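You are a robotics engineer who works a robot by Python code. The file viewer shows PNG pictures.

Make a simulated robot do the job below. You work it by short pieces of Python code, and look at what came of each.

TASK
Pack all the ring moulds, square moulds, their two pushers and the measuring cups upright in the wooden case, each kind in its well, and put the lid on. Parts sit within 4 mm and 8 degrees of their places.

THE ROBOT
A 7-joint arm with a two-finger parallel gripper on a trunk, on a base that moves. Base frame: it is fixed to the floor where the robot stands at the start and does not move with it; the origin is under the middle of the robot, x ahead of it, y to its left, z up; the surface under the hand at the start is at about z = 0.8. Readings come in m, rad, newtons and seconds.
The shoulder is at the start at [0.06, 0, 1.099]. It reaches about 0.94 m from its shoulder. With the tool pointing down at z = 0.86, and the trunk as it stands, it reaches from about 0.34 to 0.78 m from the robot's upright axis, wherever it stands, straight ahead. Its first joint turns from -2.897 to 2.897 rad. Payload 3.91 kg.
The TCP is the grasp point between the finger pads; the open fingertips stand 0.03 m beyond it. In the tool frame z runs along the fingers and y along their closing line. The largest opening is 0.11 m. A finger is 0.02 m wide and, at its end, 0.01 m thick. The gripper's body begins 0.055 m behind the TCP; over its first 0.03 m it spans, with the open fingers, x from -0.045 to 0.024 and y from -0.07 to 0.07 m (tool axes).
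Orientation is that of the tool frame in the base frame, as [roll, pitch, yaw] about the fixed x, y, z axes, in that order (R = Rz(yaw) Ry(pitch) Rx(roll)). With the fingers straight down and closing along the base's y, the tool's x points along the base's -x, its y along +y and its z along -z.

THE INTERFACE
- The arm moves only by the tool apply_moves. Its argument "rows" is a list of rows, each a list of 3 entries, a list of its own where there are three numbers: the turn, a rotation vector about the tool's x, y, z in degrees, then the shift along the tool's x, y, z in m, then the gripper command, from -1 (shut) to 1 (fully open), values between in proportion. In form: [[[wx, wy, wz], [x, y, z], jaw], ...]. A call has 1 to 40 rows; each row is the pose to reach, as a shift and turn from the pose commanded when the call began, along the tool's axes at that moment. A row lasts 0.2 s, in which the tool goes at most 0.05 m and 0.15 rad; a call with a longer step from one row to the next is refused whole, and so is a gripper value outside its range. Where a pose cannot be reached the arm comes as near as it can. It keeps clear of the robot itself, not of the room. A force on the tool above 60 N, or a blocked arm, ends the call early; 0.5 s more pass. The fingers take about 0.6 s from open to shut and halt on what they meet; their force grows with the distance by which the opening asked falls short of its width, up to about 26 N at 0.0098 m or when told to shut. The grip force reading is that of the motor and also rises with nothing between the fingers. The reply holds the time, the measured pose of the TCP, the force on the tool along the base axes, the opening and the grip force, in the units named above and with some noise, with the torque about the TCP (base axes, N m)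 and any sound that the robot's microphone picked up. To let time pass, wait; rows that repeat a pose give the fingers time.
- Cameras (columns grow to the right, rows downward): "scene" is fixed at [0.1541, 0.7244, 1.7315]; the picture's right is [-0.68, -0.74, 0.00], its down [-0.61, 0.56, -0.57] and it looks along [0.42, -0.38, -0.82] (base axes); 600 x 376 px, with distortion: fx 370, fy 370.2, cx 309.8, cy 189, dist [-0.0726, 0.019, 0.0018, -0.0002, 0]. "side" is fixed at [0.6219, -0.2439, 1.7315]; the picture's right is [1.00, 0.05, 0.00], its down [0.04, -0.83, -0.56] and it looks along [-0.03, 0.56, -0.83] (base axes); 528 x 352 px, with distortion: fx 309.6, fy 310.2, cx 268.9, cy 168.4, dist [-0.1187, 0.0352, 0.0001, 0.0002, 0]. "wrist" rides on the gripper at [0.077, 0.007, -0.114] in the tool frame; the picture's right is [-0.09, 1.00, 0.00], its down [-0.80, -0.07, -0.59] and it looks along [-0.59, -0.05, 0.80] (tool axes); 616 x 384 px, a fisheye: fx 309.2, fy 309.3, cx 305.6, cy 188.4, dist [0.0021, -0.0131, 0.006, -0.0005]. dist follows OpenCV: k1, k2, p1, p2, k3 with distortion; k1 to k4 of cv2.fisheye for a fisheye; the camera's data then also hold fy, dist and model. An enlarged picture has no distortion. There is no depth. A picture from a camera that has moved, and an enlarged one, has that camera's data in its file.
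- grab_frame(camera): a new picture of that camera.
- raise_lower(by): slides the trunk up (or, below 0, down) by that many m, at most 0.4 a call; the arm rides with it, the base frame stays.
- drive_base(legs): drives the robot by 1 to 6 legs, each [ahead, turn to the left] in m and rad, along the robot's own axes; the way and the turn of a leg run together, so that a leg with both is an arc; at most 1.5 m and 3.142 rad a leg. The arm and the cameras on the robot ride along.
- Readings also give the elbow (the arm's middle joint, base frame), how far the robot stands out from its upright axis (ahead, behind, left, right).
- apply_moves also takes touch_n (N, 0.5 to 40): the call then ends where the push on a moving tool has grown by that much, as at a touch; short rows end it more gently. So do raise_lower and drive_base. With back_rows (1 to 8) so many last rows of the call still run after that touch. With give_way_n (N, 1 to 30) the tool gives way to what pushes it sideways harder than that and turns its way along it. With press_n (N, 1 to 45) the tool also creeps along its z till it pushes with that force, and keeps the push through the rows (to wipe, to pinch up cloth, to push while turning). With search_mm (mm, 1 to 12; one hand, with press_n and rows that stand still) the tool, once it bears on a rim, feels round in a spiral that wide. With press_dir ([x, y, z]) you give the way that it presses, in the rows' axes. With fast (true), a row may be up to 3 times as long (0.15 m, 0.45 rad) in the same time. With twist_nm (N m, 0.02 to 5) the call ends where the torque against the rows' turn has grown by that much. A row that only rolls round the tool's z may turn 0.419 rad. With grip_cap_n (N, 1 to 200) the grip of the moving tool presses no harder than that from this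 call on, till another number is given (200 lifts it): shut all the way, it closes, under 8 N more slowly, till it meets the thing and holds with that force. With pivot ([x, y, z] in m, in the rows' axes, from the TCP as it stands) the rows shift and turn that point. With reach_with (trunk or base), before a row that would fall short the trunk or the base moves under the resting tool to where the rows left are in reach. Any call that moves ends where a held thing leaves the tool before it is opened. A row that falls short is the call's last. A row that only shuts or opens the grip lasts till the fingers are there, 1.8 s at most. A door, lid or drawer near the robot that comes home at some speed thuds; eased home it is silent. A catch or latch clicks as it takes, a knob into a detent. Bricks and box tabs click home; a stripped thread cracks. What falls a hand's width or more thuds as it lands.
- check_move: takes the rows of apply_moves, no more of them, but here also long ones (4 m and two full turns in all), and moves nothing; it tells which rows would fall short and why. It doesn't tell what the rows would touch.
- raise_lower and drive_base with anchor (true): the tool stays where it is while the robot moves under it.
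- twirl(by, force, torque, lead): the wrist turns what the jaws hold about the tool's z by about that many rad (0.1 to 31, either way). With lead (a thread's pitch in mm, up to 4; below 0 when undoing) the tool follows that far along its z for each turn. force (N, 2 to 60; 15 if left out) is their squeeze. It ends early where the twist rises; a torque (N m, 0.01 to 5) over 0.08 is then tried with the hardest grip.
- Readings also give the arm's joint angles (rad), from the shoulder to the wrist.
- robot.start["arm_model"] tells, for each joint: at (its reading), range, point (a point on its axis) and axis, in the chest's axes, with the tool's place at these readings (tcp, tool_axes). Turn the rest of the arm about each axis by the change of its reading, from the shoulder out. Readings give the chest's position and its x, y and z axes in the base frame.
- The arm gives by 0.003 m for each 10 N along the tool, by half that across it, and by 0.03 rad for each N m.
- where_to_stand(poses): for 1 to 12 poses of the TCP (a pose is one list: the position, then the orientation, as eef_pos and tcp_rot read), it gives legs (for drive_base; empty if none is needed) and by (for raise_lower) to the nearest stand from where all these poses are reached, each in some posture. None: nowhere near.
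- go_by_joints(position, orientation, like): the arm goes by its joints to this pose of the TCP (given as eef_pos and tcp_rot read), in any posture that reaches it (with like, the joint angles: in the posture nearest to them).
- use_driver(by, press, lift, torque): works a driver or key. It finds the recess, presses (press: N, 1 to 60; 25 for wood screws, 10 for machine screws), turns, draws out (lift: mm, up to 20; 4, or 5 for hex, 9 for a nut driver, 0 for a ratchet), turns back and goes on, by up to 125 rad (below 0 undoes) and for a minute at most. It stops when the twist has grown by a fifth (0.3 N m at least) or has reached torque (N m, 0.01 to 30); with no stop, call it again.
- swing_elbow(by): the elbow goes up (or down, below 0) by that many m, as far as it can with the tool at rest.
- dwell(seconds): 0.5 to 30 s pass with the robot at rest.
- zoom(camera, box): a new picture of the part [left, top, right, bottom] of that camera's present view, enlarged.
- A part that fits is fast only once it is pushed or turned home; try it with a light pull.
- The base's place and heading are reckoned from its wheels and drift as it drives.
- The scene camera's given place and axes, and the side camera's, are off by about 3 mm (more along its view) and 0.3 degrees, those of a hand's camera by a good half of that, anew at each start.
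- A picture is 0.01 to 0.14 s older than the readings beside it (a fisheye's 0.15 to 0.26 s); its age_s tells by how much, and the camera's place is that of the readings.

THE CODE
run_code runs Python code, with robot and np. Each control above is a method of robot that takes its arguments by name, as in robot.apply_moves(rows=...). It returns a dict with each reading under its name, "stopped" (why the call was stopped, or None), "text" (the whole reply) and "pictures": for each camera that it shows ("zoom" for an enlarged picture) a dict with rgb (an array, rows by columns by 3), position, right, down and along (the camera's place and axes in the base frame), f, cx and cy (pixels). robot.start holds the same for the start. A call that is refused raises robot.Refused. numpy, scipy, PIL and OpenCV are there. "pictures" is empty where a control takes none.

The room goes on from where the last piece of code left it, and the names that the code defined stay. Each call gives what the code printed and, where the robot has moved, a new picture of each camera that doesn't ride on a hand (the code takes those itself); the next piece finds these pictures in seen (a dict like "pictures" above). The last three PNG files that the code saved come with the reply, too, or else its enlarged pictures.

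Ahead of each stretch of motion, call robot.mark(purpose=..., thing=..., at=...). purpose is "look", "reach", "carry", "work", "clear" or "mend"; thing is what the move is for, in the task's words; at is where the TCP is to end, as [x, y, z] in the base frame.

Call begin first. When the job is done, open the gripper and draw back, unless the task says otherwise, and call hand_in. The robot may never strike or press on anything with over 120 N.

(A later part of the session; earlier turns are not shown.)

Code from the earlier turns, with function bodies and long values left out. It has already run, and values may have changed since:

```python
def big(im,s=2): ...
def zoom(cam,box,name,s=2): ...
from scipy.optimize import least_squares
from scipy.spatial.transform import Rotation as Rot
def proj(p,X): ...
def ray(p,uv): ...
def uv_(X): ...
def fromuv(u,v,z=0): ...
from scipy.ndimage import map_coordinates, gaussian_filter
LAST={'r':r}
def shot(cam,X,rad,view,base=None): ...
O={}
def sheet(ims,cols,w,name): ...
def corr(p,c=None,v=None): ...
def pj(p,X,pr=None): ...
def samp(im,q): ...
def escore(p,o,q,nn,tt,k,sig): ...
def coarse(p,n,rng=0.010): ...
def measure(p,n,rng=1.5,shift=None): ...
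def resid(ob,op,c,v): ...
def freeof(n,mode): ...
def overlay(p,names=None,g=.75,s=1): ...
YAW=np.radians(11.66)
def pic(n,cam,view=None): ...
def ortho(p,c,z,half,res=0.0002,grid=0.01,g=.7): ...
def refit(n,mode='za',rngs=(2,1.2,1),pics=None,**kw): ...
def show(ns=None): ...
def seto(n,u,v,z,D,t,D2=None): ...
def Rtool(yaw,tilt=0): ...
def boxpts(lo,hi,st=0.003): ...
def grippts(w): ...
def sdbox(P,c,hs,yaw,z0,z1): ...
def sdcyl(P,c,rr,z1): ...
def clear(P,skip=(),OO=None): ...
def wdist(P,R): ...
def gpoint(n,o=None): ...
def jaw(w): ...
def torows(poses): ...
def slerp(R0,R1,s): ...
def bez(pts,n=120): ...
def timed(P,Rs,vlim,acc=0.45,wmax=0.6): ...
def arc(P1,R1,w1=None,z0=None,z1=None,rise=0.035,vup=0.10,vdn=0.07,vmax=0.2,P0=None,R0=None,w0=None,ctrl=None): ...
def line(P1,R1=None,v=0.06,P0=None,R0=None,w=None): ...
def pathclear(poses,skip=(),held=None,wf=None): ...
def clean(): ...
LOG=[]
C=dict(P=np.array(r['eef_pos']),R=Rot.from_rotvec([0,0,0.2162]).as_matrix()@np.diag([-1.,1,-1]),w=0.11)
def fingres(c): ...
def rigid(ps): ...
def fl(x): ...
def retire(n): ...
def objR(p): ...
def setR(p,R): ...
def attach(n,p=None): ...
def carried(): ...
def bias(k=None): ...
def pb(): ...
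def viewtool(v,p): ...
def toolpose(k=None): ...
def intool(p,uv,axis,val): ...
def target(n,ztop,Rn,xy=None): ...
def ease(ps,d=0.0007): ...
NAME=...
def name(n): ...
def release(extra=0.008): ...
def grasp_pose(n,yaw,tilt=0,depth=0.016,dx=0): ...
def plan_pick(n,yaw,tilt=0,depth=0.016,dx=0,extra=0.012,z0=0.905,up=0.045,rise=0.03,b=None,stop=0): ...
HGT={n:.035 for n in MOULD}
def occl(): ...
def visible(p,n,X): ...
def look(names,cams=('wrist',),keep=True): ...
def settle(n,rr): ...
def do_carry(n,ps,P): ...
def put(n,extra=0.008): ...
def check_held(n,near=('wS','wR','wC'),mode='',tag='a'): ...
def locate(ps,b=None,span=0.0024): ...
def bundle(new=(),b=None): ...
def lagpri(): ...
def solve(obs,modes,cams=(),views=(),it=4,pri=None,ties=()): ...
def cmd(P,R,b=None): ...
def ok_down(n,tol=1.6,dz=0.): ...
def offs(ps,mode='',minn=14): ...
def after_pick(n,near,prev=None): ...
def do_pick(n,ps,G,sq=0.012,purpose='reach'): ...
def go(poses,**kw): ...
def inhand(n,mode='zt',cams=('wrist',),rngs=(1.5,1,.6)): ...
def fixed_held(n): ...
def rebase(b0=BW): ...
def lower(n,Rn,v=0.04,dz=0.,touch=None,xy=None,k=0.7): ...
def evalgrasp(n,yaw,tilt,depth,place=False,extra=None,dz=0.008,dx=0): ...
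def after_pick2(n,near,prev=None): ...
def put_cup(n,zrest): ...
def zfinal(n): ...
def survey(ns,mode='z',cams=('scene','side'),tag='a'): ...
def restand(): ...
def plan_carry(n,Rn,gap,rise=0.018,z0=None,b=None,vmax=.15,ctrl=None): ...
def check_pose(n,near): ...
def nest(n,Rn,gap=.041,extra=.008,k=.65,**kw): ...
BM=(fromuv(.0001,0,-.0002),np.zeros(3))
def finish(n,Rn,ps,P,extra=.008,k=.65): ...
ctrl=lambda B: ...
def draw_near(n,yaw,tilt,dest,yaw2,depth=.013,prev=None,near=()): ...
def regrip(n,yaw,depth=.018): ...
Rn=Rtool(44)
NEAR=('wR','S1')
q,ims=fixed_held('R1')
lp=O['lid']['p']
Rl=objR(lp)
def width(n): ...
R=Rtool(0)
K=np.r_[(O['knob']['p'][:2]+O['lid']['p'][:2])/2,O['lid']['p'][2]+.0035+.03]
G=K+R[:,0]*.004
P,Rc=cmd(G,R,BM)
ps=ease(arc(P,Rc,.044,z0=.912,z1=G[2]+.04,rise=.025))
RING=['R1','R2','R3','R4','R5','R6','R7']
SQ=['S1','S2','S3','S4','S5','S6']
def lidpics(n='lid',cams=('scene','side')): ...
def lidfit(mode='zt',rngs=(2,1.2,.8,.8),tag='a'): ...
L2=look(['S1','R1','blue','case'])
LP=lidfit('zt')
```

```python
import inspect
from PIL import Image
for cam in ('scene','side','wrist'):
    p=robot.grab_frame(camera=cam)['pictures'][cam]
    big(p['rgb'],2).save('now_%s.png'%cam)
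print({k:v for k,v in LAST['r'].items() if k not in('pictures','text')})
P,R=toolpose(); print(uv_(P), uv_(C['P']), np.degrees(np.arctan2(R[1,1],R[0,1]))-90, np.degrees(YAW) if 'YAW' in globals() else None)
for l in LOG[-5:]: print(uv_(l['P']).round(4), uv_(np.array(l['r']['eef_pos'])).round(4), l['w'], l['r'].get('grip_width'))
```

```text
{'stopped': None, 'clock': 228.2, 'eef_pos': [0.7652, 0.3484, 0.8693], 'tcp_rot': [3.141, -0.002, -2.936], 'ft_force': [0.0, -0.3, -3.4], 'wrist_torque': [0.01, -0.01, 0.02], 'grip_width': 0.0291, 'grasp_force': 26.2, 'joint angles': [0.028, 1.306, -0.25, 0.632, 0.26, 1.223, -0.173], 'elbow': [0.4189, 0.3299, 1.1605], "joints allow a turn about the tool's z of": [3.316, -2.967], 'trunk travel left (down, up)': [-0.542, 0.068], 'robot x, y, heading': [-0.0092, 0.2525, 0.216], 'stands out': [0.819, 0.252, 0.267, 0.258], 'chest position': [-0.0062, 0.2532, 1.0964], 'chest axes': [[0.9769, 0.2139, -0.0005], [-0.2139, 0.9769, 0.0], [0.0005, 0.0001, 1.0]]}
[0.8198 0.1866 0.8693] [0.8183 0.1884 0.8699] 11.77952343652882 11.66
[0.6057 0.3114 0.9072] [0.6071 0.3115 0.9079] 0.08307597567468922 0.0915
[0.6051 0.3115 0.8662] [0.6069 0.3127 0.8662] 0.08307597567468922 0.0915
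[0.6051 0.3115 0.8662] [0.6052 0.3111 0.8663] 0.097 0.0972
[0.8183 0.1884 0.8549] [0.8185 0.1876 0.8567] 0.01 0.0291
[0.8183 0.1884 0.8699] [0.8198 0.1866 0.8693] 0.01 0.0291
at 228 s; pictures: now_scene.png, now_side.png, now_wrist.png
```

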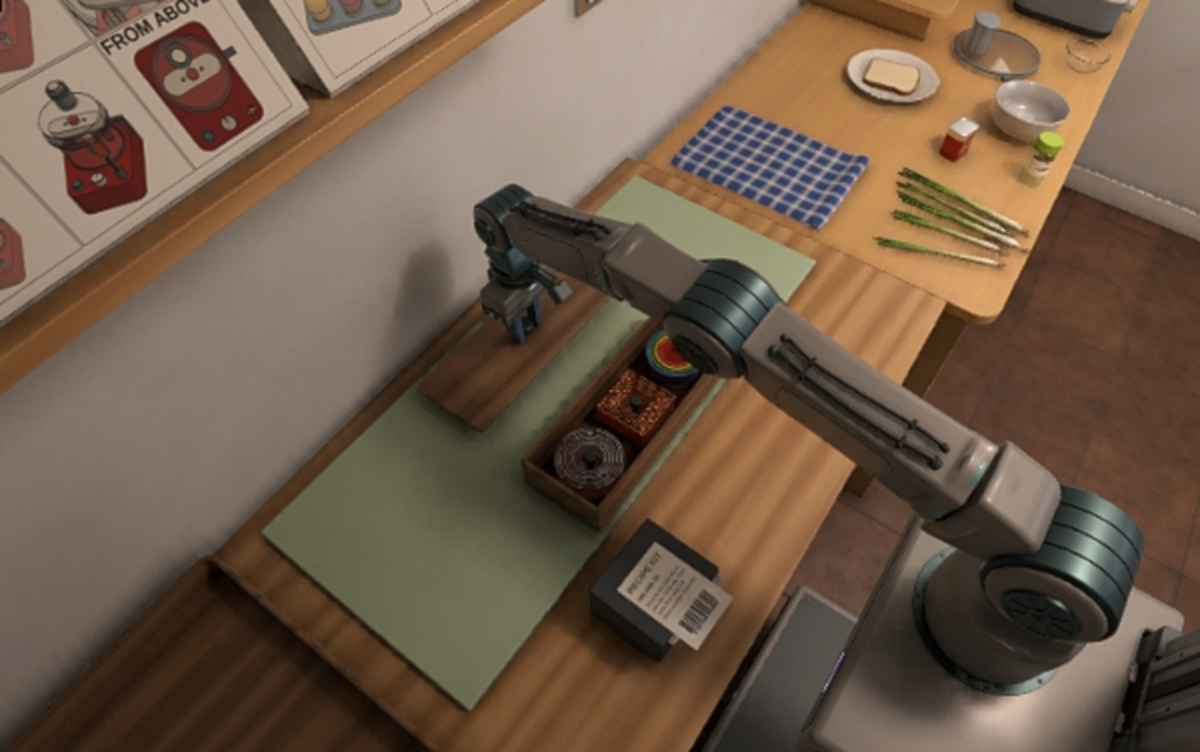

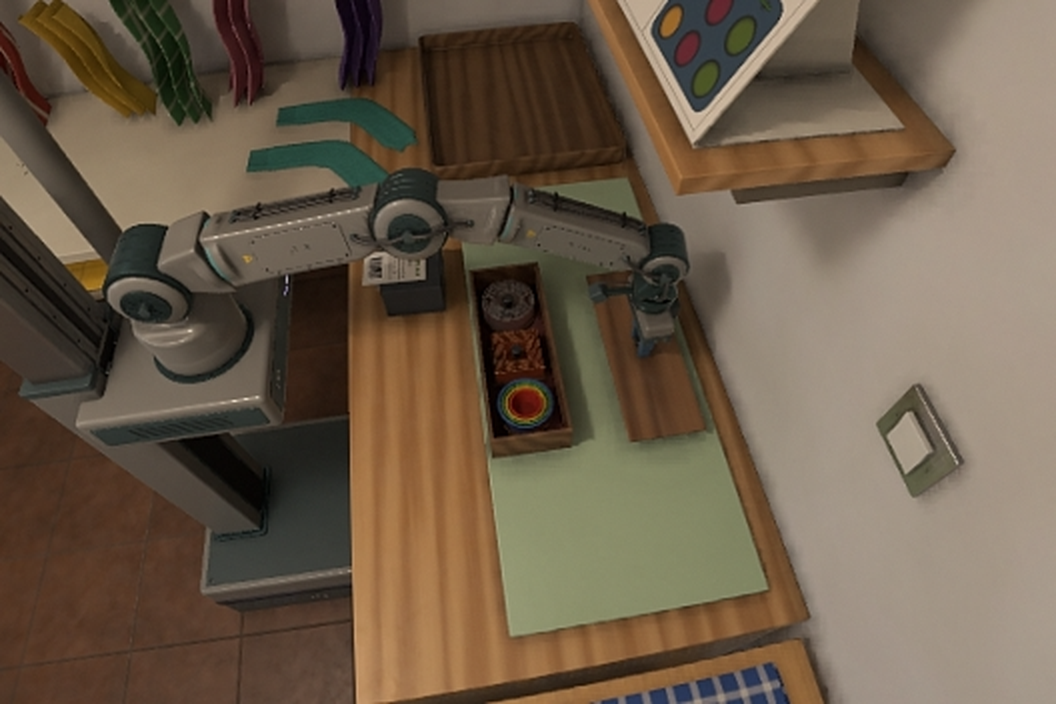

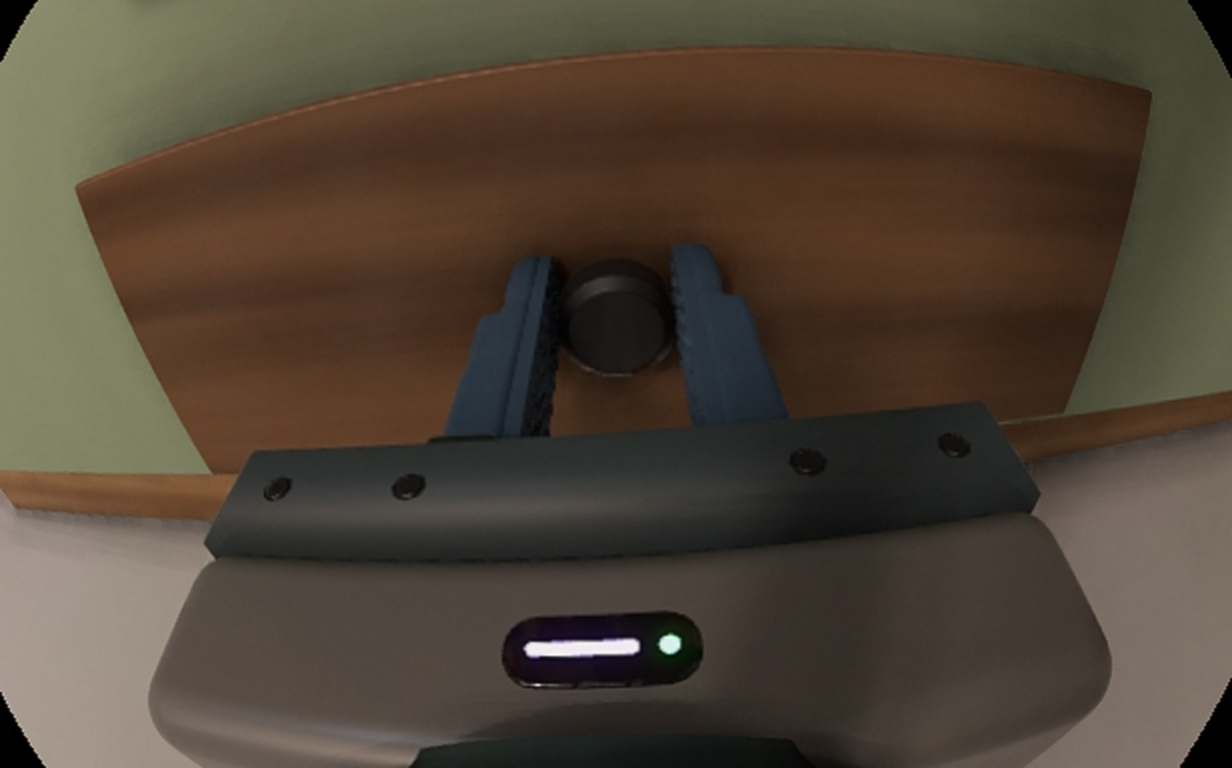

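```python
for n in O:
    if n in HGT: print(n, uv_(O[n]['p'][:3]).round(4), end=' | ')
print()
cc=uv_(O['case']['p'][:3]); print(cc)
P1=fromuv(cc[0]-0.0046,cc[1]+0.0003,0.9235) if len(inspect.signature(fromuv).parameters)>1 else fromuv(np.array([cc[0]-0.0046,cc[1]+0.0003,0.9235]))
R1=Rot.from_rotvec([0,0,np.radians(-0.3)]).as_matrix()@C['R']
ps=arc(P1,R1,C['w'],z0=0.925,z1=0.932,rise=0.02,vup=0.07,vdn=0.04,vmax=0.12)
ps=ease(ps)
for P,R,w in ps: print(uv_(P).round(4), round(w,4), 'plug gap to rim mm %.1f'%(1000*(P[2]-0.0452-0.8714)), 'lid near edge u %.3f'%(uv_(P)[0]+0.0046-0.064))
print('case far edge',cc[0]+0.064)
print(robot.check_move(rows=torows(ps))['text'][:400])
```

```text
R1 [0.6051 0.311  0.8524] | R2 [0.6054 0.3097 0.8526] | R3 [0.6053 0.3107 0.8525] | R4 [0.6058 0.3106 0.8524] | R5 [0.6054 0.3108 0.8526] | R6 [0.605  0.3103 0.8524] | R7 [0.6057 0.3101 0.8525] | blue [0.605  0.098  0.8575] | green [0.606  0.0976 0.8574] | yel [0.6052 0.0969 0.8575] | red [0.6051 0.0967 0.8574] | S1 [0.6053 0.2012 0.8523] | S2 [0.6057 0.2024 0.8523] | S3 [0.6052 0.2012 0.8523] | S4 [0.6047 0.2008 0.8523] | S5 [0.6052 0.2006 0.8521] | S6 [0.6051 0.2005 0.8523] | 
[0.6049 0.2031 0.8714]
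[0.8183 0.1884 0.8796] 0.01 plug gap to rim mm -37.0 lid near edge u 0.759
[0.8183 0.1884 0.8933] 0.01 plug gap to rim mm -23.3 lid near edge u 0.759
[0.8183 0.1884 0.907 ] 0.01 plug gap to rim mm -9.6 lid near edge u 0.759
[0.8183 0.1884 0.9207] 0.01 plug gap to rim mm 4.1 lid near edge u 0.759
[0.809  0.189  0.9338] 0.01 plug gap to rim mm 17.2 lid near edge u 0.750
[0.7865 0.1906 0.9399] 0.01 plug gap to rim mm 23.3 lid near edge u 0.727
[0.7633 0.1922 0.9431] 0.01 plug gap to rim mm 26.5 lid near edge u 0.704
[0.74   0.1938 0.945 ] 0.01 plug gap to rim mm 28.4 lid near edge u 0.681
[0.7166 0.1954 0.946 ] 0.01 plug gap to rim mm 29.4 lid near edge u 0.657
[0.6932 0.197  0.9462] 0.01 plug gap to rim mm 29.6 lid near edge u 0.634
[0.6698 0.1986 0.9457] 0.01 plug gap to rim mm 29.1 lid near edge u 0.610
[0.6464 0.2002 0.9443] 0.01 plug gap to rim mm 27.7 lid near edge u 0.587
[0.6232 0.2018 0.9416] 0.01 plug gap to rim mm 25.0 lid near edge u 0.564
[0.6055 0.203  0.937 ] 0.01 plug gap to rim mm 20.4 lid near edge u 0.546
[0.6003 0.2034 0.9296] 0.01 plug gap to rim mm 13.0 lid near edge u 0.541
[0.6003 0.2034 0.9242] 0.01 plug gap to rim mm 7.6 lid near edge u 0.541
[0.6003 0.2034 0.9235] 0.01 plug gap to rim mm 6.9 lid near edge u 0.541
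case far edge 0.6688955345500225
every row is in reach
at 228 s; pictures: scene, side
```

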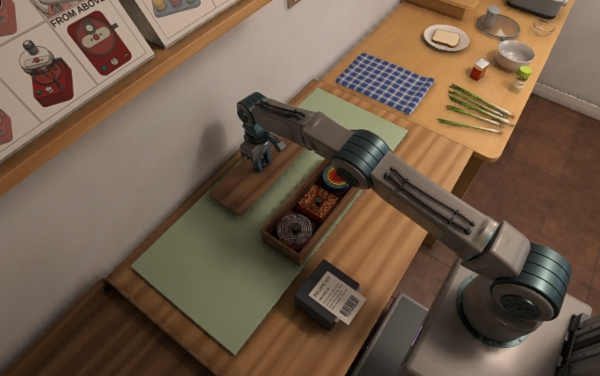

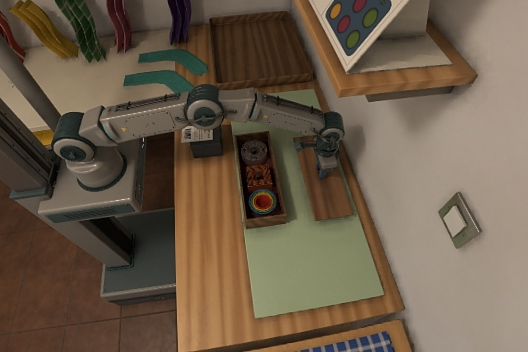

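```python
for n in O:
    if n not in HGT: print(n, O[n]['kind'], uv_(O[n]['p'][:3]).round(4), O[n]['p'][3:5].round(4))
zoom('side',[220,120,310,235],'z1',1); zoom('scene',[250,150,370,270],'z2',1)
```

```text
SP sq [0.606  0.2015 0.8198] [0.0164 0.015 ]
RP circ [0.6048 0.3107 0.8218] [0.0183 0.018 ]
case rect [0.6049 0.2031 0.8714] [0.061  0.1692]
lid rect [0.8243 0.1884 0.8322] [0.0639 0.1717]
wR circ [0.6053 0.3104 0.8249] [0.0499 0.0502]
wC circ [0.6048 0.0971 0.8248] [0.0411 0.0415]
wS sq [0.6051 0.2012 0.8251] [0.0441 0.0442]
knob circ [0.8222 0.1884 0.8441] [0.012 0.012]
SP_m2 sq [0.7236 0.328  0.8139] [0.0164 0.015 ]
S6_m6 sq [0.7283 0.2679 0.8444] [0.0194 0.0196]
S5_m10 sq [0.7281 0.2028 0.8443] [0.0234 0.0236]
S4_m14 sq [0.6909 0.422  0.8443] [0.0274 0.027 ]
S3_m18 sq [ 0.6018 -0.1471  0.8444] [0.0314 0.0316]
S2_m22 sq [0.804  0.4327 0.8444] [0.0355 0.0354]
S2_m24 sq [0.8045 0.4337 0.8438] [0.0351 0.0354]
S1_m32 sq [0.6041 0.5635 0.8443] [0.0395 0.0403]
blue_m36 circ [ 0.8307 -0.1297  0.8495] [0.0424 0.0425]
green_m41 circ [ 0.6185 -0.0305  0.8454] [0.0364 0.0365]
yel_m45 circ [0.7042 0.5434 0.8414] [0.0305 0.0305]
red_m49 circ [0.7844 0.5932 0.8375] [0.0245 0.0245]
red_m52 circ [0.7353 0.4652 0.8375] [0.0245 0.0245]
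RP_m56 circ [0.7231 0.1379 0.8134] [0.0183 0.018 ]
R7_m60 circ [0.7278 0.0777 0.8445] [0.0214 0.021 ]
R6_m64 circ [0.726  0.6062 0.8445] [0.0254 0.0255]
R5_m68 circ [ 0.7233 -0.037   0.8445] [0.0294 0.03  ]
R4_m72 circ [ 0.7021 -0.1424  0.8445] [0.0334 0.034 ]
R3_m76 circ [ 0.8077 -0.0276  0.8444] [0.0374 0.0385]
R2_m82 circ [0.8618 0.5601 0.8445] [0.0414 0.043 ]
R1_m88 circ [0.6039 0.4585 0.8445] [0.0454 0.047 ]
lid_m92 rect [0.8226 0.1883 0.8212] [0.0639 0.1717]
at 228 s; pictures: z1.png, z2.png
```

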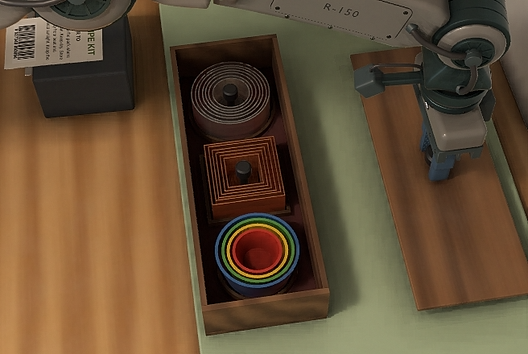

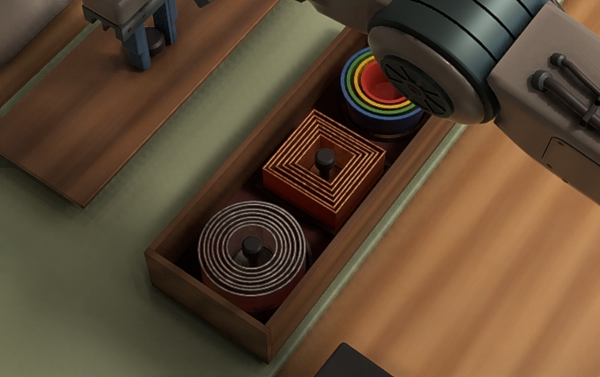

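```python
robot.mark(purpose='carry',thing='lid',at=fl(P1-np.array([0,0,0.013])))
r=go(ps)
print({k:r[k] for k in('stopped','eef_pos','tcp_rot','ft_force','wrist_torque','grip_width','grasp_force')}, uv_(np.array(r['eef_pos'])).round(4))
p=O['lid']['p']; p[:3]=C['P']+ (fromuv(0.0046,-0.0003,-0.0335) if len(inspect.signature(fromuv).parameters)>1 else fromuv(np.array([0.0046,-0.0003,-0.0335]))); p[5]=O['case']['p'][5]; p[6:8]=0
print(uv_(p[:3]))
LP=lidpics(); sheet([overlay(q) for q in LP],3,600,'a')
wb=robot.grab_frame(camera='wrist')['pictures']['wrist']; big(wb['rgb'],2).save('w.png')
```

```text
t=231.8 rows 17 at [0.6011 0.2025 0.9239] err mm [ 0.8 -0.9  0.4] mrad [ 3.6 -1.  -4.7] F [0.2, 0.0, -2.9] w 0.0291 gf 25.9 chest z 1.096 ["joints allow a turn about the tool's z of: [4.014, -3.84]"]
{'stopped': None, 'eef_pos': [0.5478, 0.3198, 0.9239], 'tcp_rot': [3.138, 0.001, -2.948], 'ft_force': [0.2, 0.0, -2.9], 'wrist_torque': [-0.02, 0.0, 0.03], 'grip_width': 0.0291, 'grasp_force': 25.9} [0.6011 0.2025 0.9239]
[0.6049 0.2031 0.89  ]
at 232 s; pictures: scene, side, a.png, w.png
```

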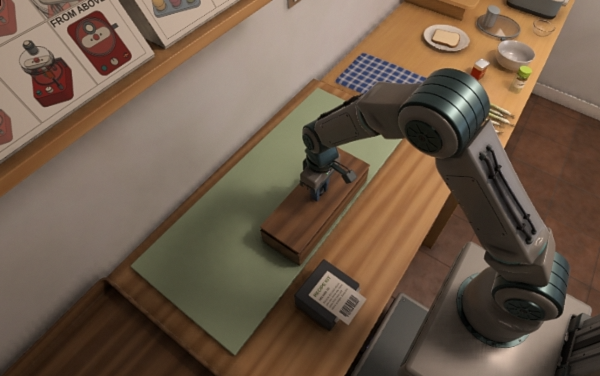

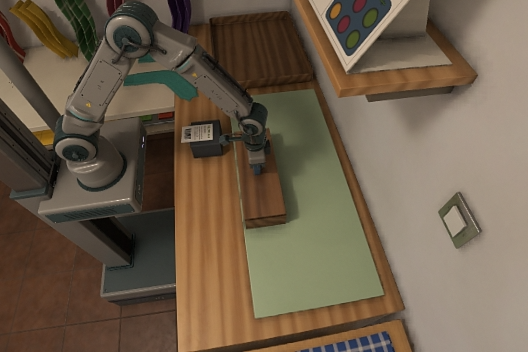

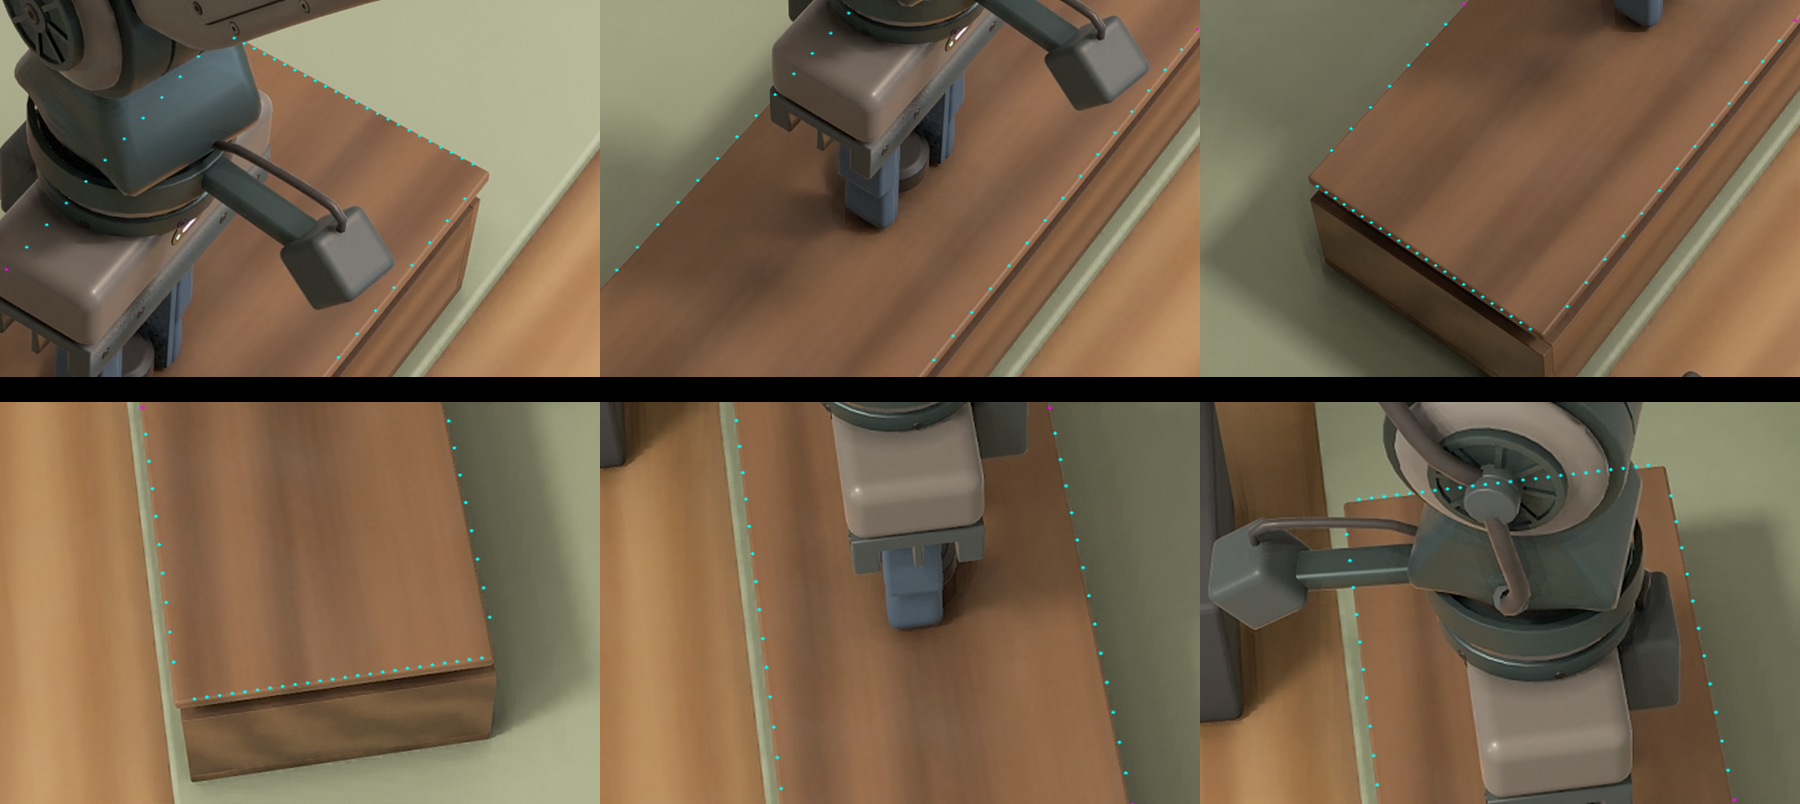

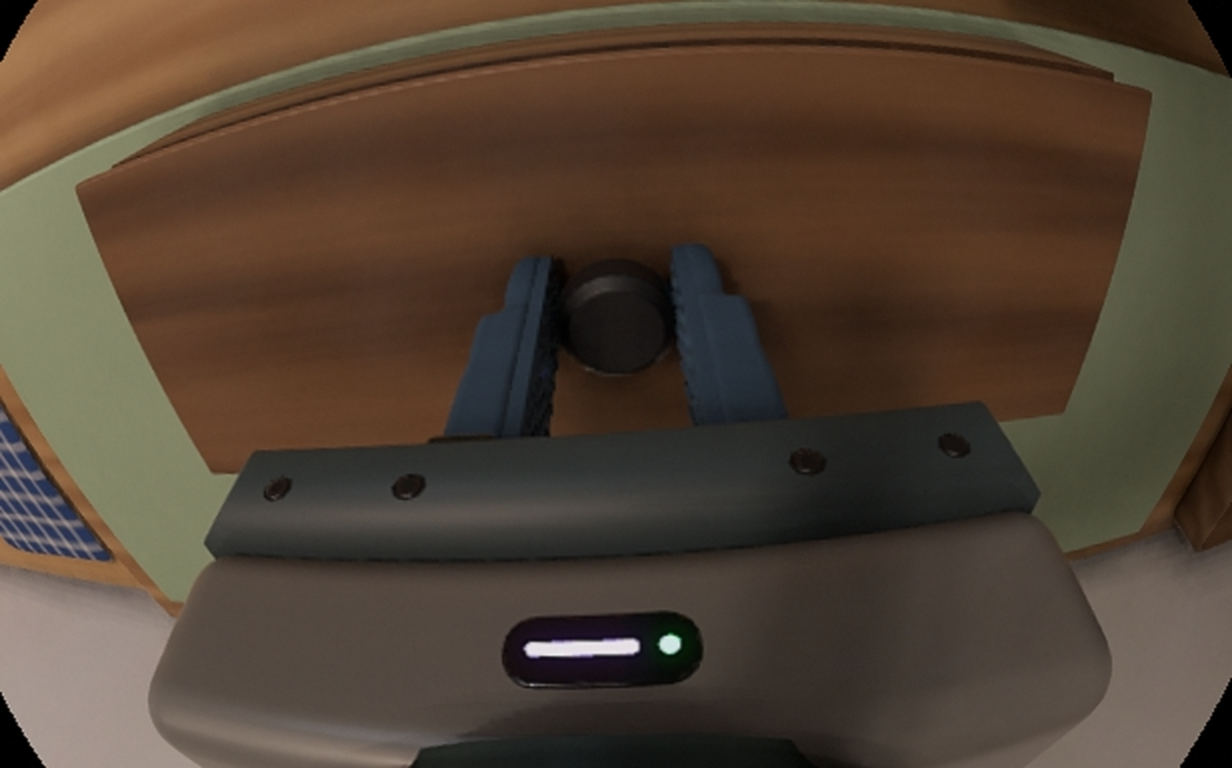

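```python
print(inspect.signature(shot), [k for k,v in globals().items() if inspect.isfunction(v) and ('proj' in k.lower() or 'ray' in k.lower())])
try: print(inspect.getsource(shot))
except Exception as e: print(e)
c=O['case']['p']; Rc=objR(c)
CORN={}
ims=[]
for cam,su,sv in [('scene',1,1),('scene',-1,1),('scene',-1,-1),('side',-1,-1),('side',1,-1),('side',1,1)]:
    X=c[:3]+Rc@np.array([su*0.064,sv*0.1722,0.004])
    p=shot(cam,X,0.03,cam); CORN[(cam,su,sv)]=p; ims.append(p['rgb']); print(cam,su,sv,p['rgb'].shape,[k for k in p], p['f'])
sheet(ims,3,600,'corn')
```

```text
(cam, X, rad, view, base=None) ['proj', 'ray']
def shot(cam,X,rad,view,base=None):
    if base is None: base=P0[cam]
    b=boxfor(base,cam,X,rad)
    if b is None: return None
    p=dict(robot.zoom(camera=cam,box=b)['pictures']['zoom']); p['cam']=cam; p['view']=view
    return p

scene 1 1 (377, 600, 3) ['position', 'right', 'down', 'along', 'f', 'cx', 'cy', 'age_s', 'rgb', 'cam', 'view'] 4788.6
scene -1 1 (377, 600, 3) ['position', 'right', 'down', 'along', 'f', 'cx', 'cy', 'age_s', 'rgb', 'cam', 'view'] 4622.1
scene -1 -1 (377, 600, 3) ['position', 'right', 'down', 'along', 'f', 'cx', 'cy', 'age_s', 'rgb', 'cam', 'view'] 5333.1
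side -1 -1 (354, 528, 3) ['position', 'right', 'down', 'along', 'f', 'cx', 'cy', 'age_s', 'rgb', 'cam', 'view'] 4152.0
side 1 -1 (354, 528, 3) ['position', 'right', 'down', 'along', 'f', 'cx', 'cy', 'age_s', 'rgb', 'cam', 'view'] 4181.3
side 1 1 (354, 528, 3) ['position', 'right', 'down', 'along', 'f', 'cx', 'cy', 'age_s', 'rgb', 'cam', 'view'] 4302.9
at 232 s; pictures: corn.png
```

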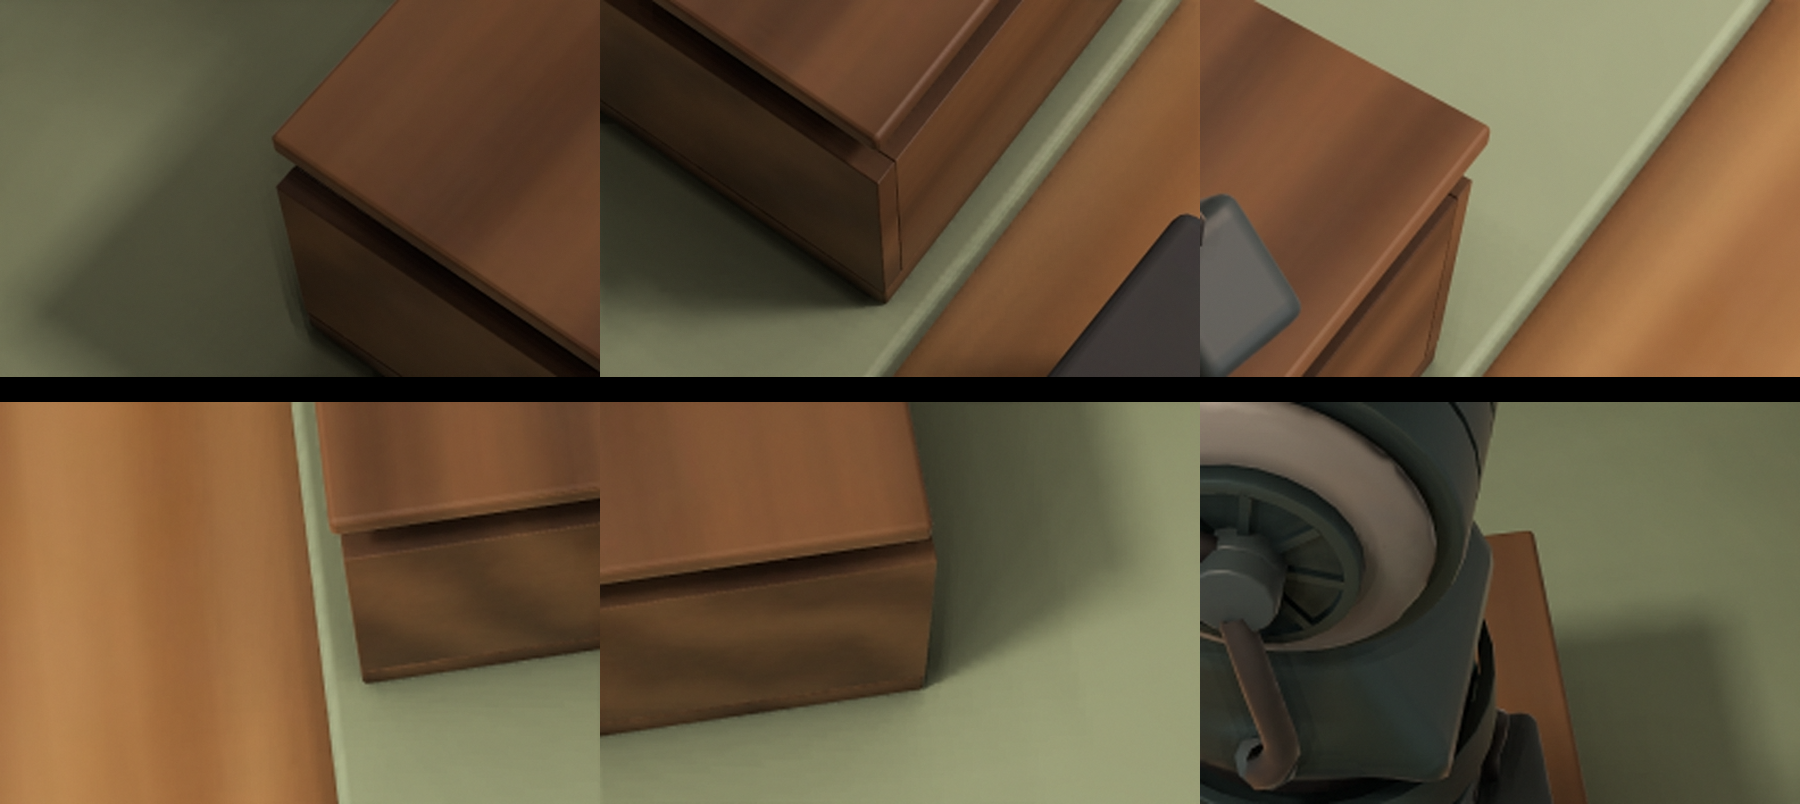

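```python
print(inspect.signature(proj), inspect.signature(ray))
import cv2
def boxdraw(p,hx,hy,z0,z1,col,im,s,off=(0,0),yaw=0):
    Rz=Rot.from_rotvec([0,0,c[5]+yaw]).as_matrix(); o=c[:3]+Rc@np.array([off[0],off[1],0])
    pts={(a,b,k):np.r_[(o+Rz@np.array([a*hx,b*hy,0]))[:2],z] for a in(-1,1) for b in(-1,1) for k,z in enumerate((z0,z1))}
    E=[((a,b,0),(a,b,1)) for a in(-1,1) for b in(-1,1)]+[((-1,b,k),(1,b,k)) for b in(-1,1) for k in(0,1)]+[((a,-1,k),(a,1,k)) for a in(-1,1) for k in(0,1)]
    for A,B in E:
        L=np.linalg.norm(pts[A]-pts[B]); X=pts[A]+np.linspace(0,1,max(2,int(L/0.003)+1))[:,None]*(pts[B]-pts[A])
        q=proj(p,X); q=q[0] if isinstance(q,tuple) else q
        for x,y in q[:,:2]:
            if 0<=x<p['rgb'].shape[1] and 0<=y<p['rgb'].shape[0]: cv2.circle(im,(int(round((x+.5)*s-.5)),int(round((y+.5)*s-.5))),1,col,-1)
def cornsheet(z0,z1,name,**kw):
    ims=[]
    for k,p in CORN.items():
        s=3; im=np.array(Image.fromarray(p['rgb']).resize((p['rgb'].shape[1]*s,p['rgb'].shape[0]*s),Image.BICUBIC))
        im=(255*(im/255.)**0.7).astype(np.uint8).copy()
        boxdraw(p,0.064,0.1722,0.8095,0.8714,(0,255,255),im,s); boxdraw(p,0.064,0.1722,z0,z1,(255,255,0),im,s,**kw)
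        X=c[:3]+Rc@np.array([k[1]*0.064,k[2]*0.1722,0.006]); q=proj(p,X[None]); q=q[0] if isinstance(q,tuple) else q
        x,y=(q[0,:2]*s).astype(int); ims.append(im[y-250:y+250,x-300:x+300])
    sheet(ims,3,600,name)
cornsheet(0.8843,0.890,'corn')
```

```text
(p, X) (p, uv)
at 232 s; pictures: corn.png
```

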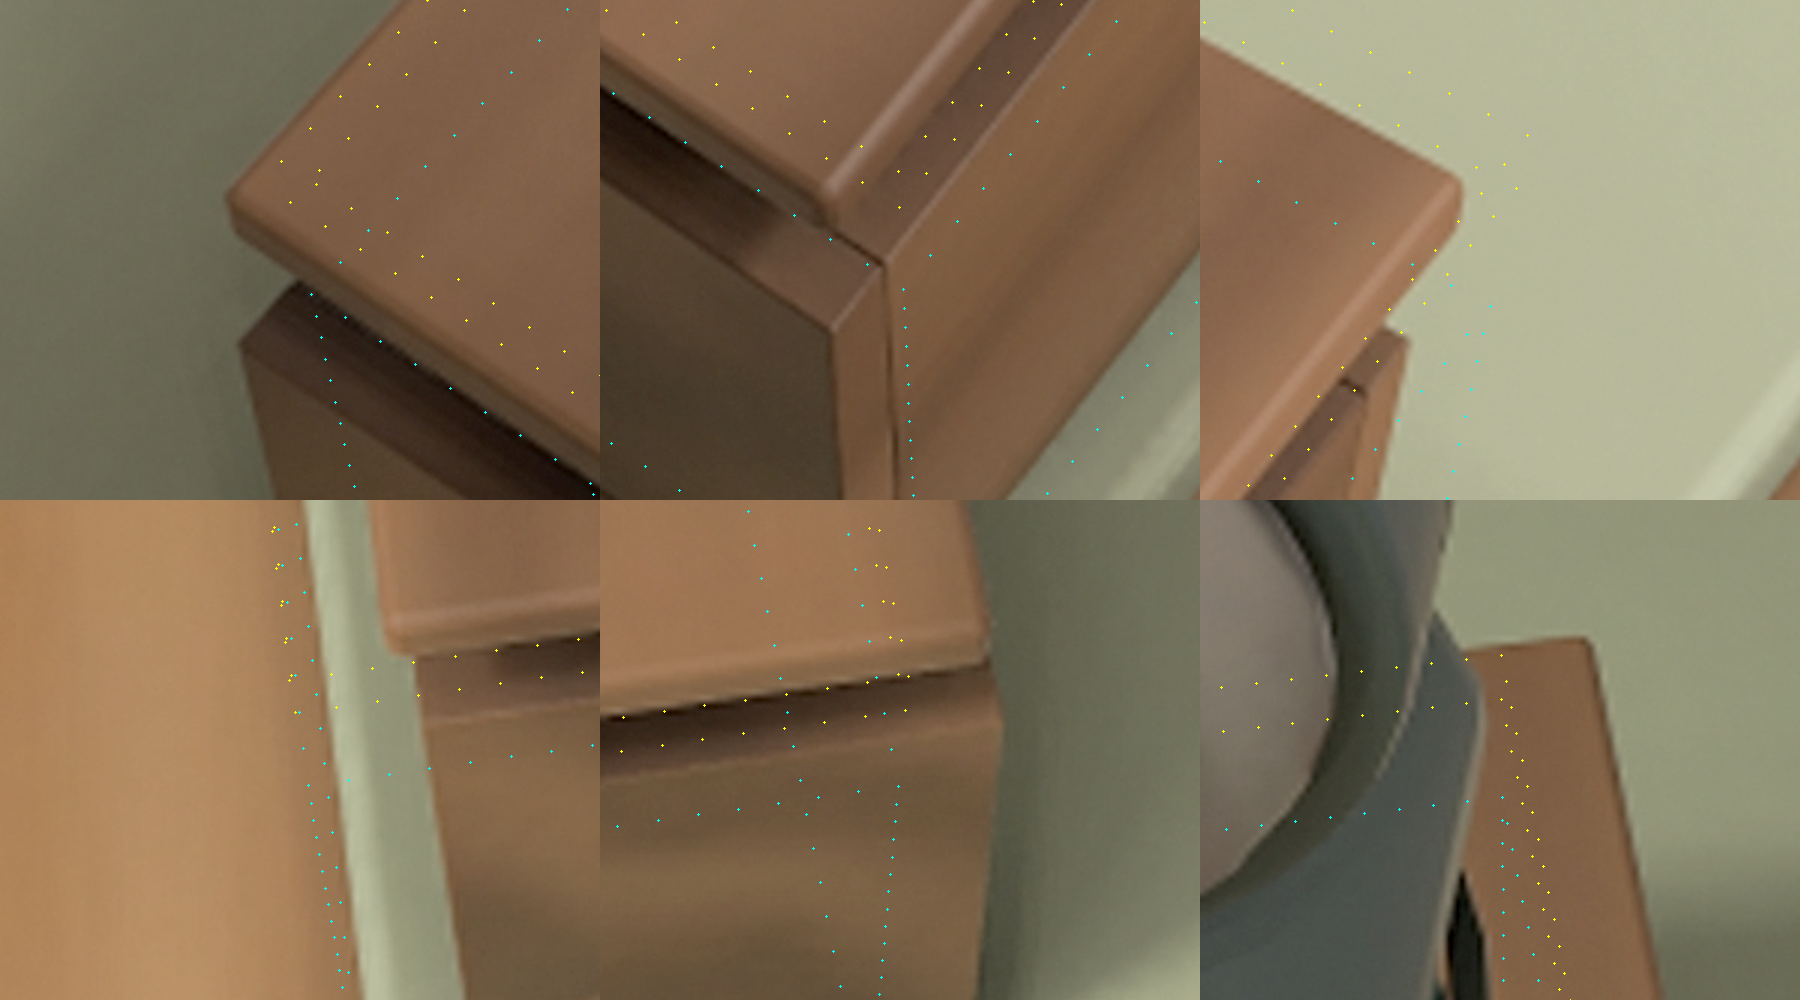

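```python
def pjc(p,X):
    q=pj(p,X,corr(p)); return q[0] if isinstance(q,tuple) else q
def boxdraw(p,hx,hy,z0,z1,col,im,s,off=(0,0),yaw=0):
    Rz=Rot.from_rotvec([0,0,c[5]+yaw]).as_matrix(); o=c[:3]+Rc@np.array([off[0],off[1],0])
    pts={(a,b,k):np.r_[(o+Rz@np.array([a*hx,b*hy,0]))[:2],z] for a in(-1,1) for b in(-1,1) for k,z in enumerate((z0,z1))}
    E=[((a,b,0),(a,b,1)) for a in(-1,1) for b in(-1,1)]+[((-1,b,k),(1,b,k)) for b in(-1,1) for k in(0,1)]+[((a,-1,k),(a,1,k)) for a in(-1,1) for k in(0,1)]
    for A,B in E:
        L=np.linalg.norm(pts[A]-pts[B]); X=pts[A]+np.linspace(0,1,max(2,int(L/0.001)+1))[:,None]*(pts[B]-pts[A])
        for x,y in pjc(p,X)[:,:2]:
            if 0<=x<p['rgb'].shape[1] and 0<=y<p['rgb'].shape[0]: cv2.circle(im,(int(round((x+.5)*s-.5)),int(round((y+.5)*s-.5))),1,col,-1)
def cornsheet(z0,z1,name,**kw):
    ims=[]
    for k,p in CORN.items():
        s=3; im=np.array(Image.fromarray(p['rgb']).resize((p['rgb'].shape[1]*s,p['rgb'].shape[0]*s),Image.BICUBIC))
        im=(255*(im/255.)**0.7).astype(np.uint8).copy()
        boxdraw(p,0.064,0.1722,0.8095,0.8714,(0,255,255),im,s); boxdraw(p,0.064,0.1722,z0,z1,(255,255,0),im,s,**kw)
        X=c[:3]+Rc@np.array([k[1]*0.064,k[2]*0.1722,0.006]); q=pjc(p,X[None])
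        x,y=(q[0,:2]*s).astype(int); ims.append(im[y-250:y+250,x-300:x+300])
    sheet(ims,3,600,name)
cornsheet(0.8843,0.890,'corn')
```

```text
at 232 s; pictures: corn.png
```

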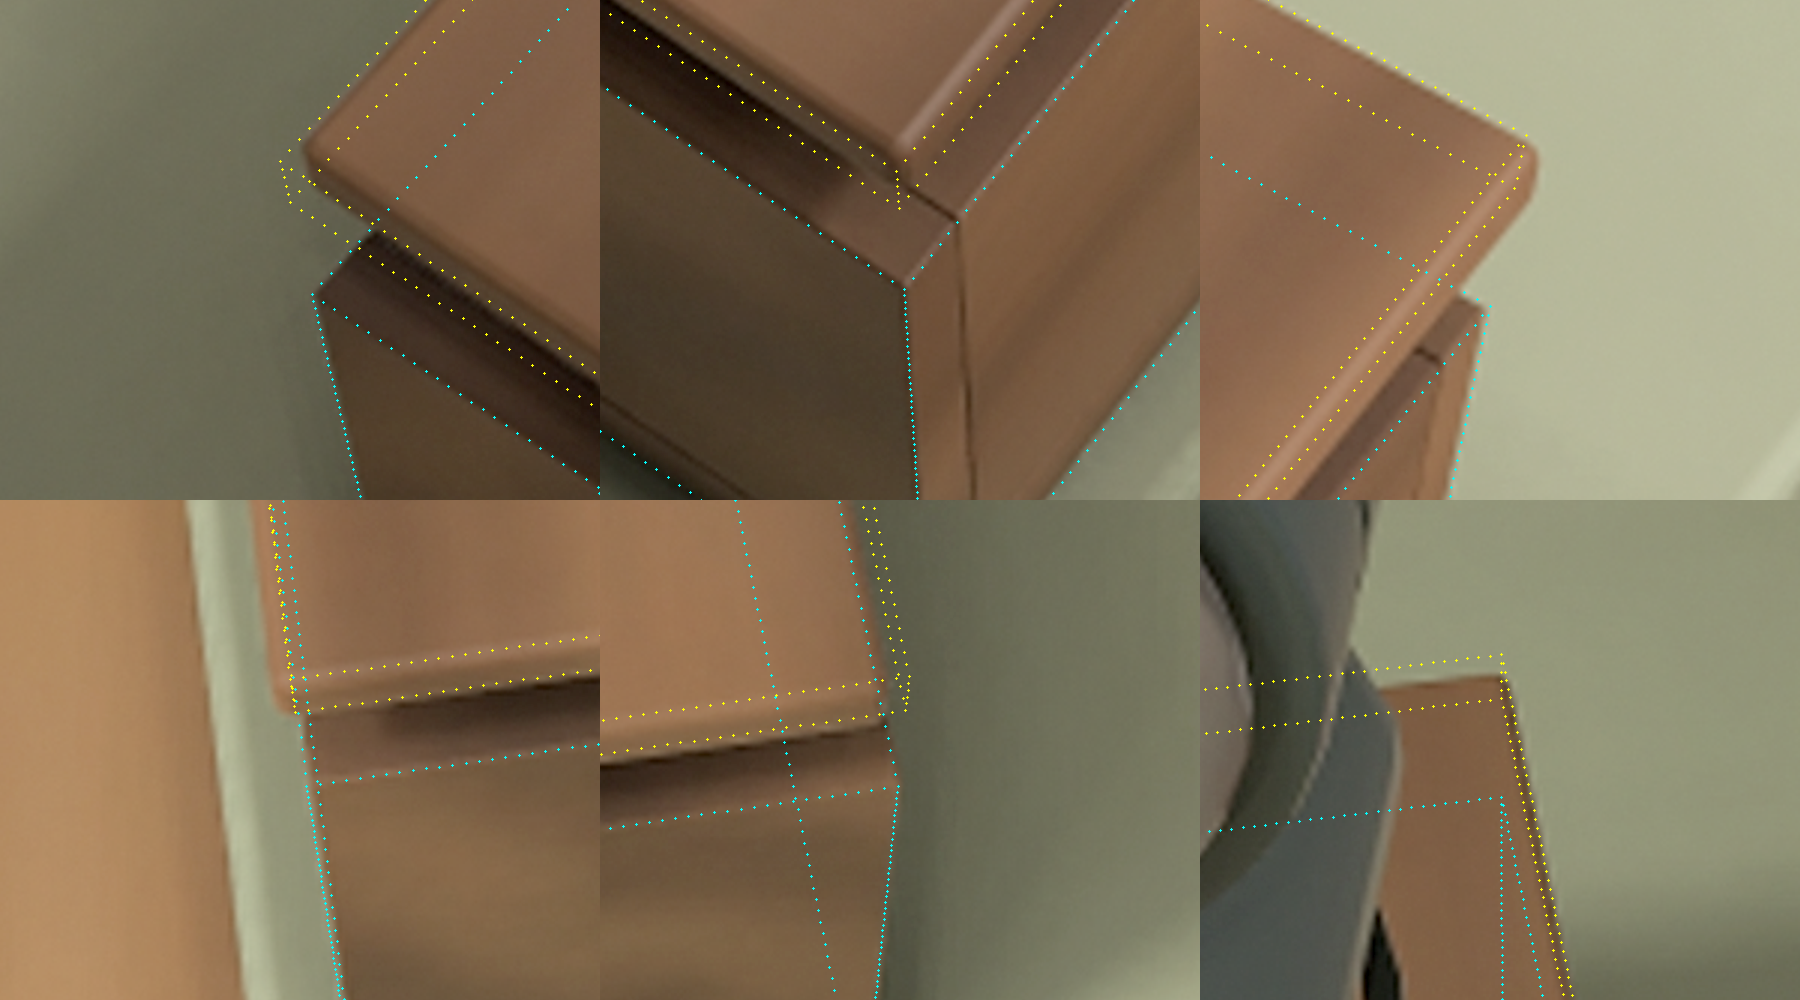

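```python
RR=0.0013
def lid_edges(pics,z,x0=np.zeros(6),rng=0.003,TH=0.0057):
    # edges: (camera, axis of the edge, sign of the side, top(1)/bottom(0), signal)
    ED=[('scene','v',1,1,'rg'),('scene','u',-1,1,'rg'),('scene','u',1,0,'lum'),('side','v',-1,1,'rg'),('side','v',1,1,'rg'),('side','u',1,1,'rg'),('side','u',-1,0,'lum')]
    obs=[]
    for p in pics:
        im=gaussian_filter(p['rgb'].astype(float),(1,1,0)); lum=im.sum(2)+30; rg=(im[...,0]-im[...,1])/lum*3; ll=np.log(lum)
        pr=corr(p)
        for e in ED:
            if e[0]!=p['cam']: continue
            L=0.1722 if e[1]=='v' else 0.064
            for t in np.arange(-L+0.005,L-0.004,0.002):
                X,d,nrm=lid_sil(p,e,t,x0,z,TH)
                S=np.linspace(-rng,rng,61); q=pjc(p,X+S[:,None]*nrm)[:,:2]
                if q.min()<2 or q[:,0].max()>im.shape[1]-3 or q[:,1].max()>im.shape[0]-3: continue
                s=map_coordinates(rg if e[4]=='rg' else ll,[q[:,1],q[:,0]],order=1); g=-np.gradient(s); i=np.argmax(g[3:-3])+3
                if i in(3,57): continue
                drop=s[max(0,i-8)]-s[min(60,i+8)]
                if e[4]=='rg':
                    if drop<0.2 or s[max(0,i-8)]<0.2 or s[min(60,i+8)]>0.08: continue
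                elif drop<0.35 or map_coordinates(rg,[[q[max(0,i-8),1]],[q[max(0,i-8),0]]],order=1)[0]<0.15: continue
                dd=(g[i-1]-g[i+1])/(2*(g[i-1]-2*g[i]+g[i+1])); Y=X+(S[i]+dd*(S[1]-S[0]))*nrm
                obs.append((p,e,t,Y))
    return obs
def lid_sil(p,e,t,x,z,TH,hx=0.064,hy=0.1722):
    Rl=Rc@Rot.from_rotvec(x[3:6]).as_matrix(); o=np.r_[c[:2],z]+Rc@x[:3]
    zz=-RR if e[3] else -TH+RR
    if e[1]=='v': a=np.array([e[2]*(hx-RR),t,zz]); d=Rl[:,1]; out=Rl[:,0]*e[2]
    else: a=np.array([t,e[2]*(hy-RR),zz]); d=Rl[:,0]; out=Rl[:,1]*e[2]
    A=o+Rl@a; vw=A-np.array(p['position']); n=np.cross(d,vw); n/=np.linalg.norm(n)
    if n@out<0: n=-n
    return A+RR*n,d,n
def lid_solve(pics,z,TH=0.0057,rng=0.003):
    x=np.zeros(6)
    for rg_ in(rng,0.002):
        obs=lid_edges(pics,z,x,rg_,TH)
        def f(x):
            out=[]
            for p,e,t,Y in obs:
                X,d,n=lid_sil(p,e,t,x,z,TH); out.append(1000*(Y-X)@n)
            return np.array(out)
        s=least_squares(f,x,loss='soft_l1',f_scale=0.2,x_scale=1e-3); x=s.x
    res=f(x); 
    for e in sorted(set(o[1] for o in obs)):
        m=np.array([o[1]==e for o in obs]); ts=[o[2] for o in obs if o[1]==e]; print(e,m.sum(),'t %.3f..%.3f'%(min(ts),max(ts)),'res %.2f +- %.2f'%(np.median(res[m]),res[m].std()))
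    print('lid vs case: mm',(1000*x[:3]).round(2),'top z %.4f'%(z+x[2]),'deg',np.degrees(x[3:]).round(2)); return x
xl=lid_solve(list(CORN.values())+LP,0.890)
```

```text
('scene', 'u', -1, 1, 'rg') 39 t -0.059..0.037 res -0.00 +- 0.07
('scene', 'u', 1, 0, 'lum') 121 t -0.059..0.057 res -0.02 +- 0.11
('scene', 'v', 1, 1, 'rg') 16 t 0.137..0.167 res 0.02 +- 0.02
('side', 'u', -1, 0, 'lum') 111 t -0.055..0.059 res 0.02 +- 0.12
('side', 'u', 1, 1, 'rg') 8 t -0.055..0.059 res -0.02 +- 0.15
('side', 'v', -1, 1, 'rg') 104 t -0.167..0.159 res 0.02 +- 0.10
('side', 'v', 1, 1, 'rg') 93 t -0.167..0.167 res 0.04 +- 0.15
lid vs case: mm [-0.62 -0.86 -0.45] top z 0.8895 deg [-0.   -0.15 -0.28]
at 232 s; pictures: none, as the robot has not moved
```

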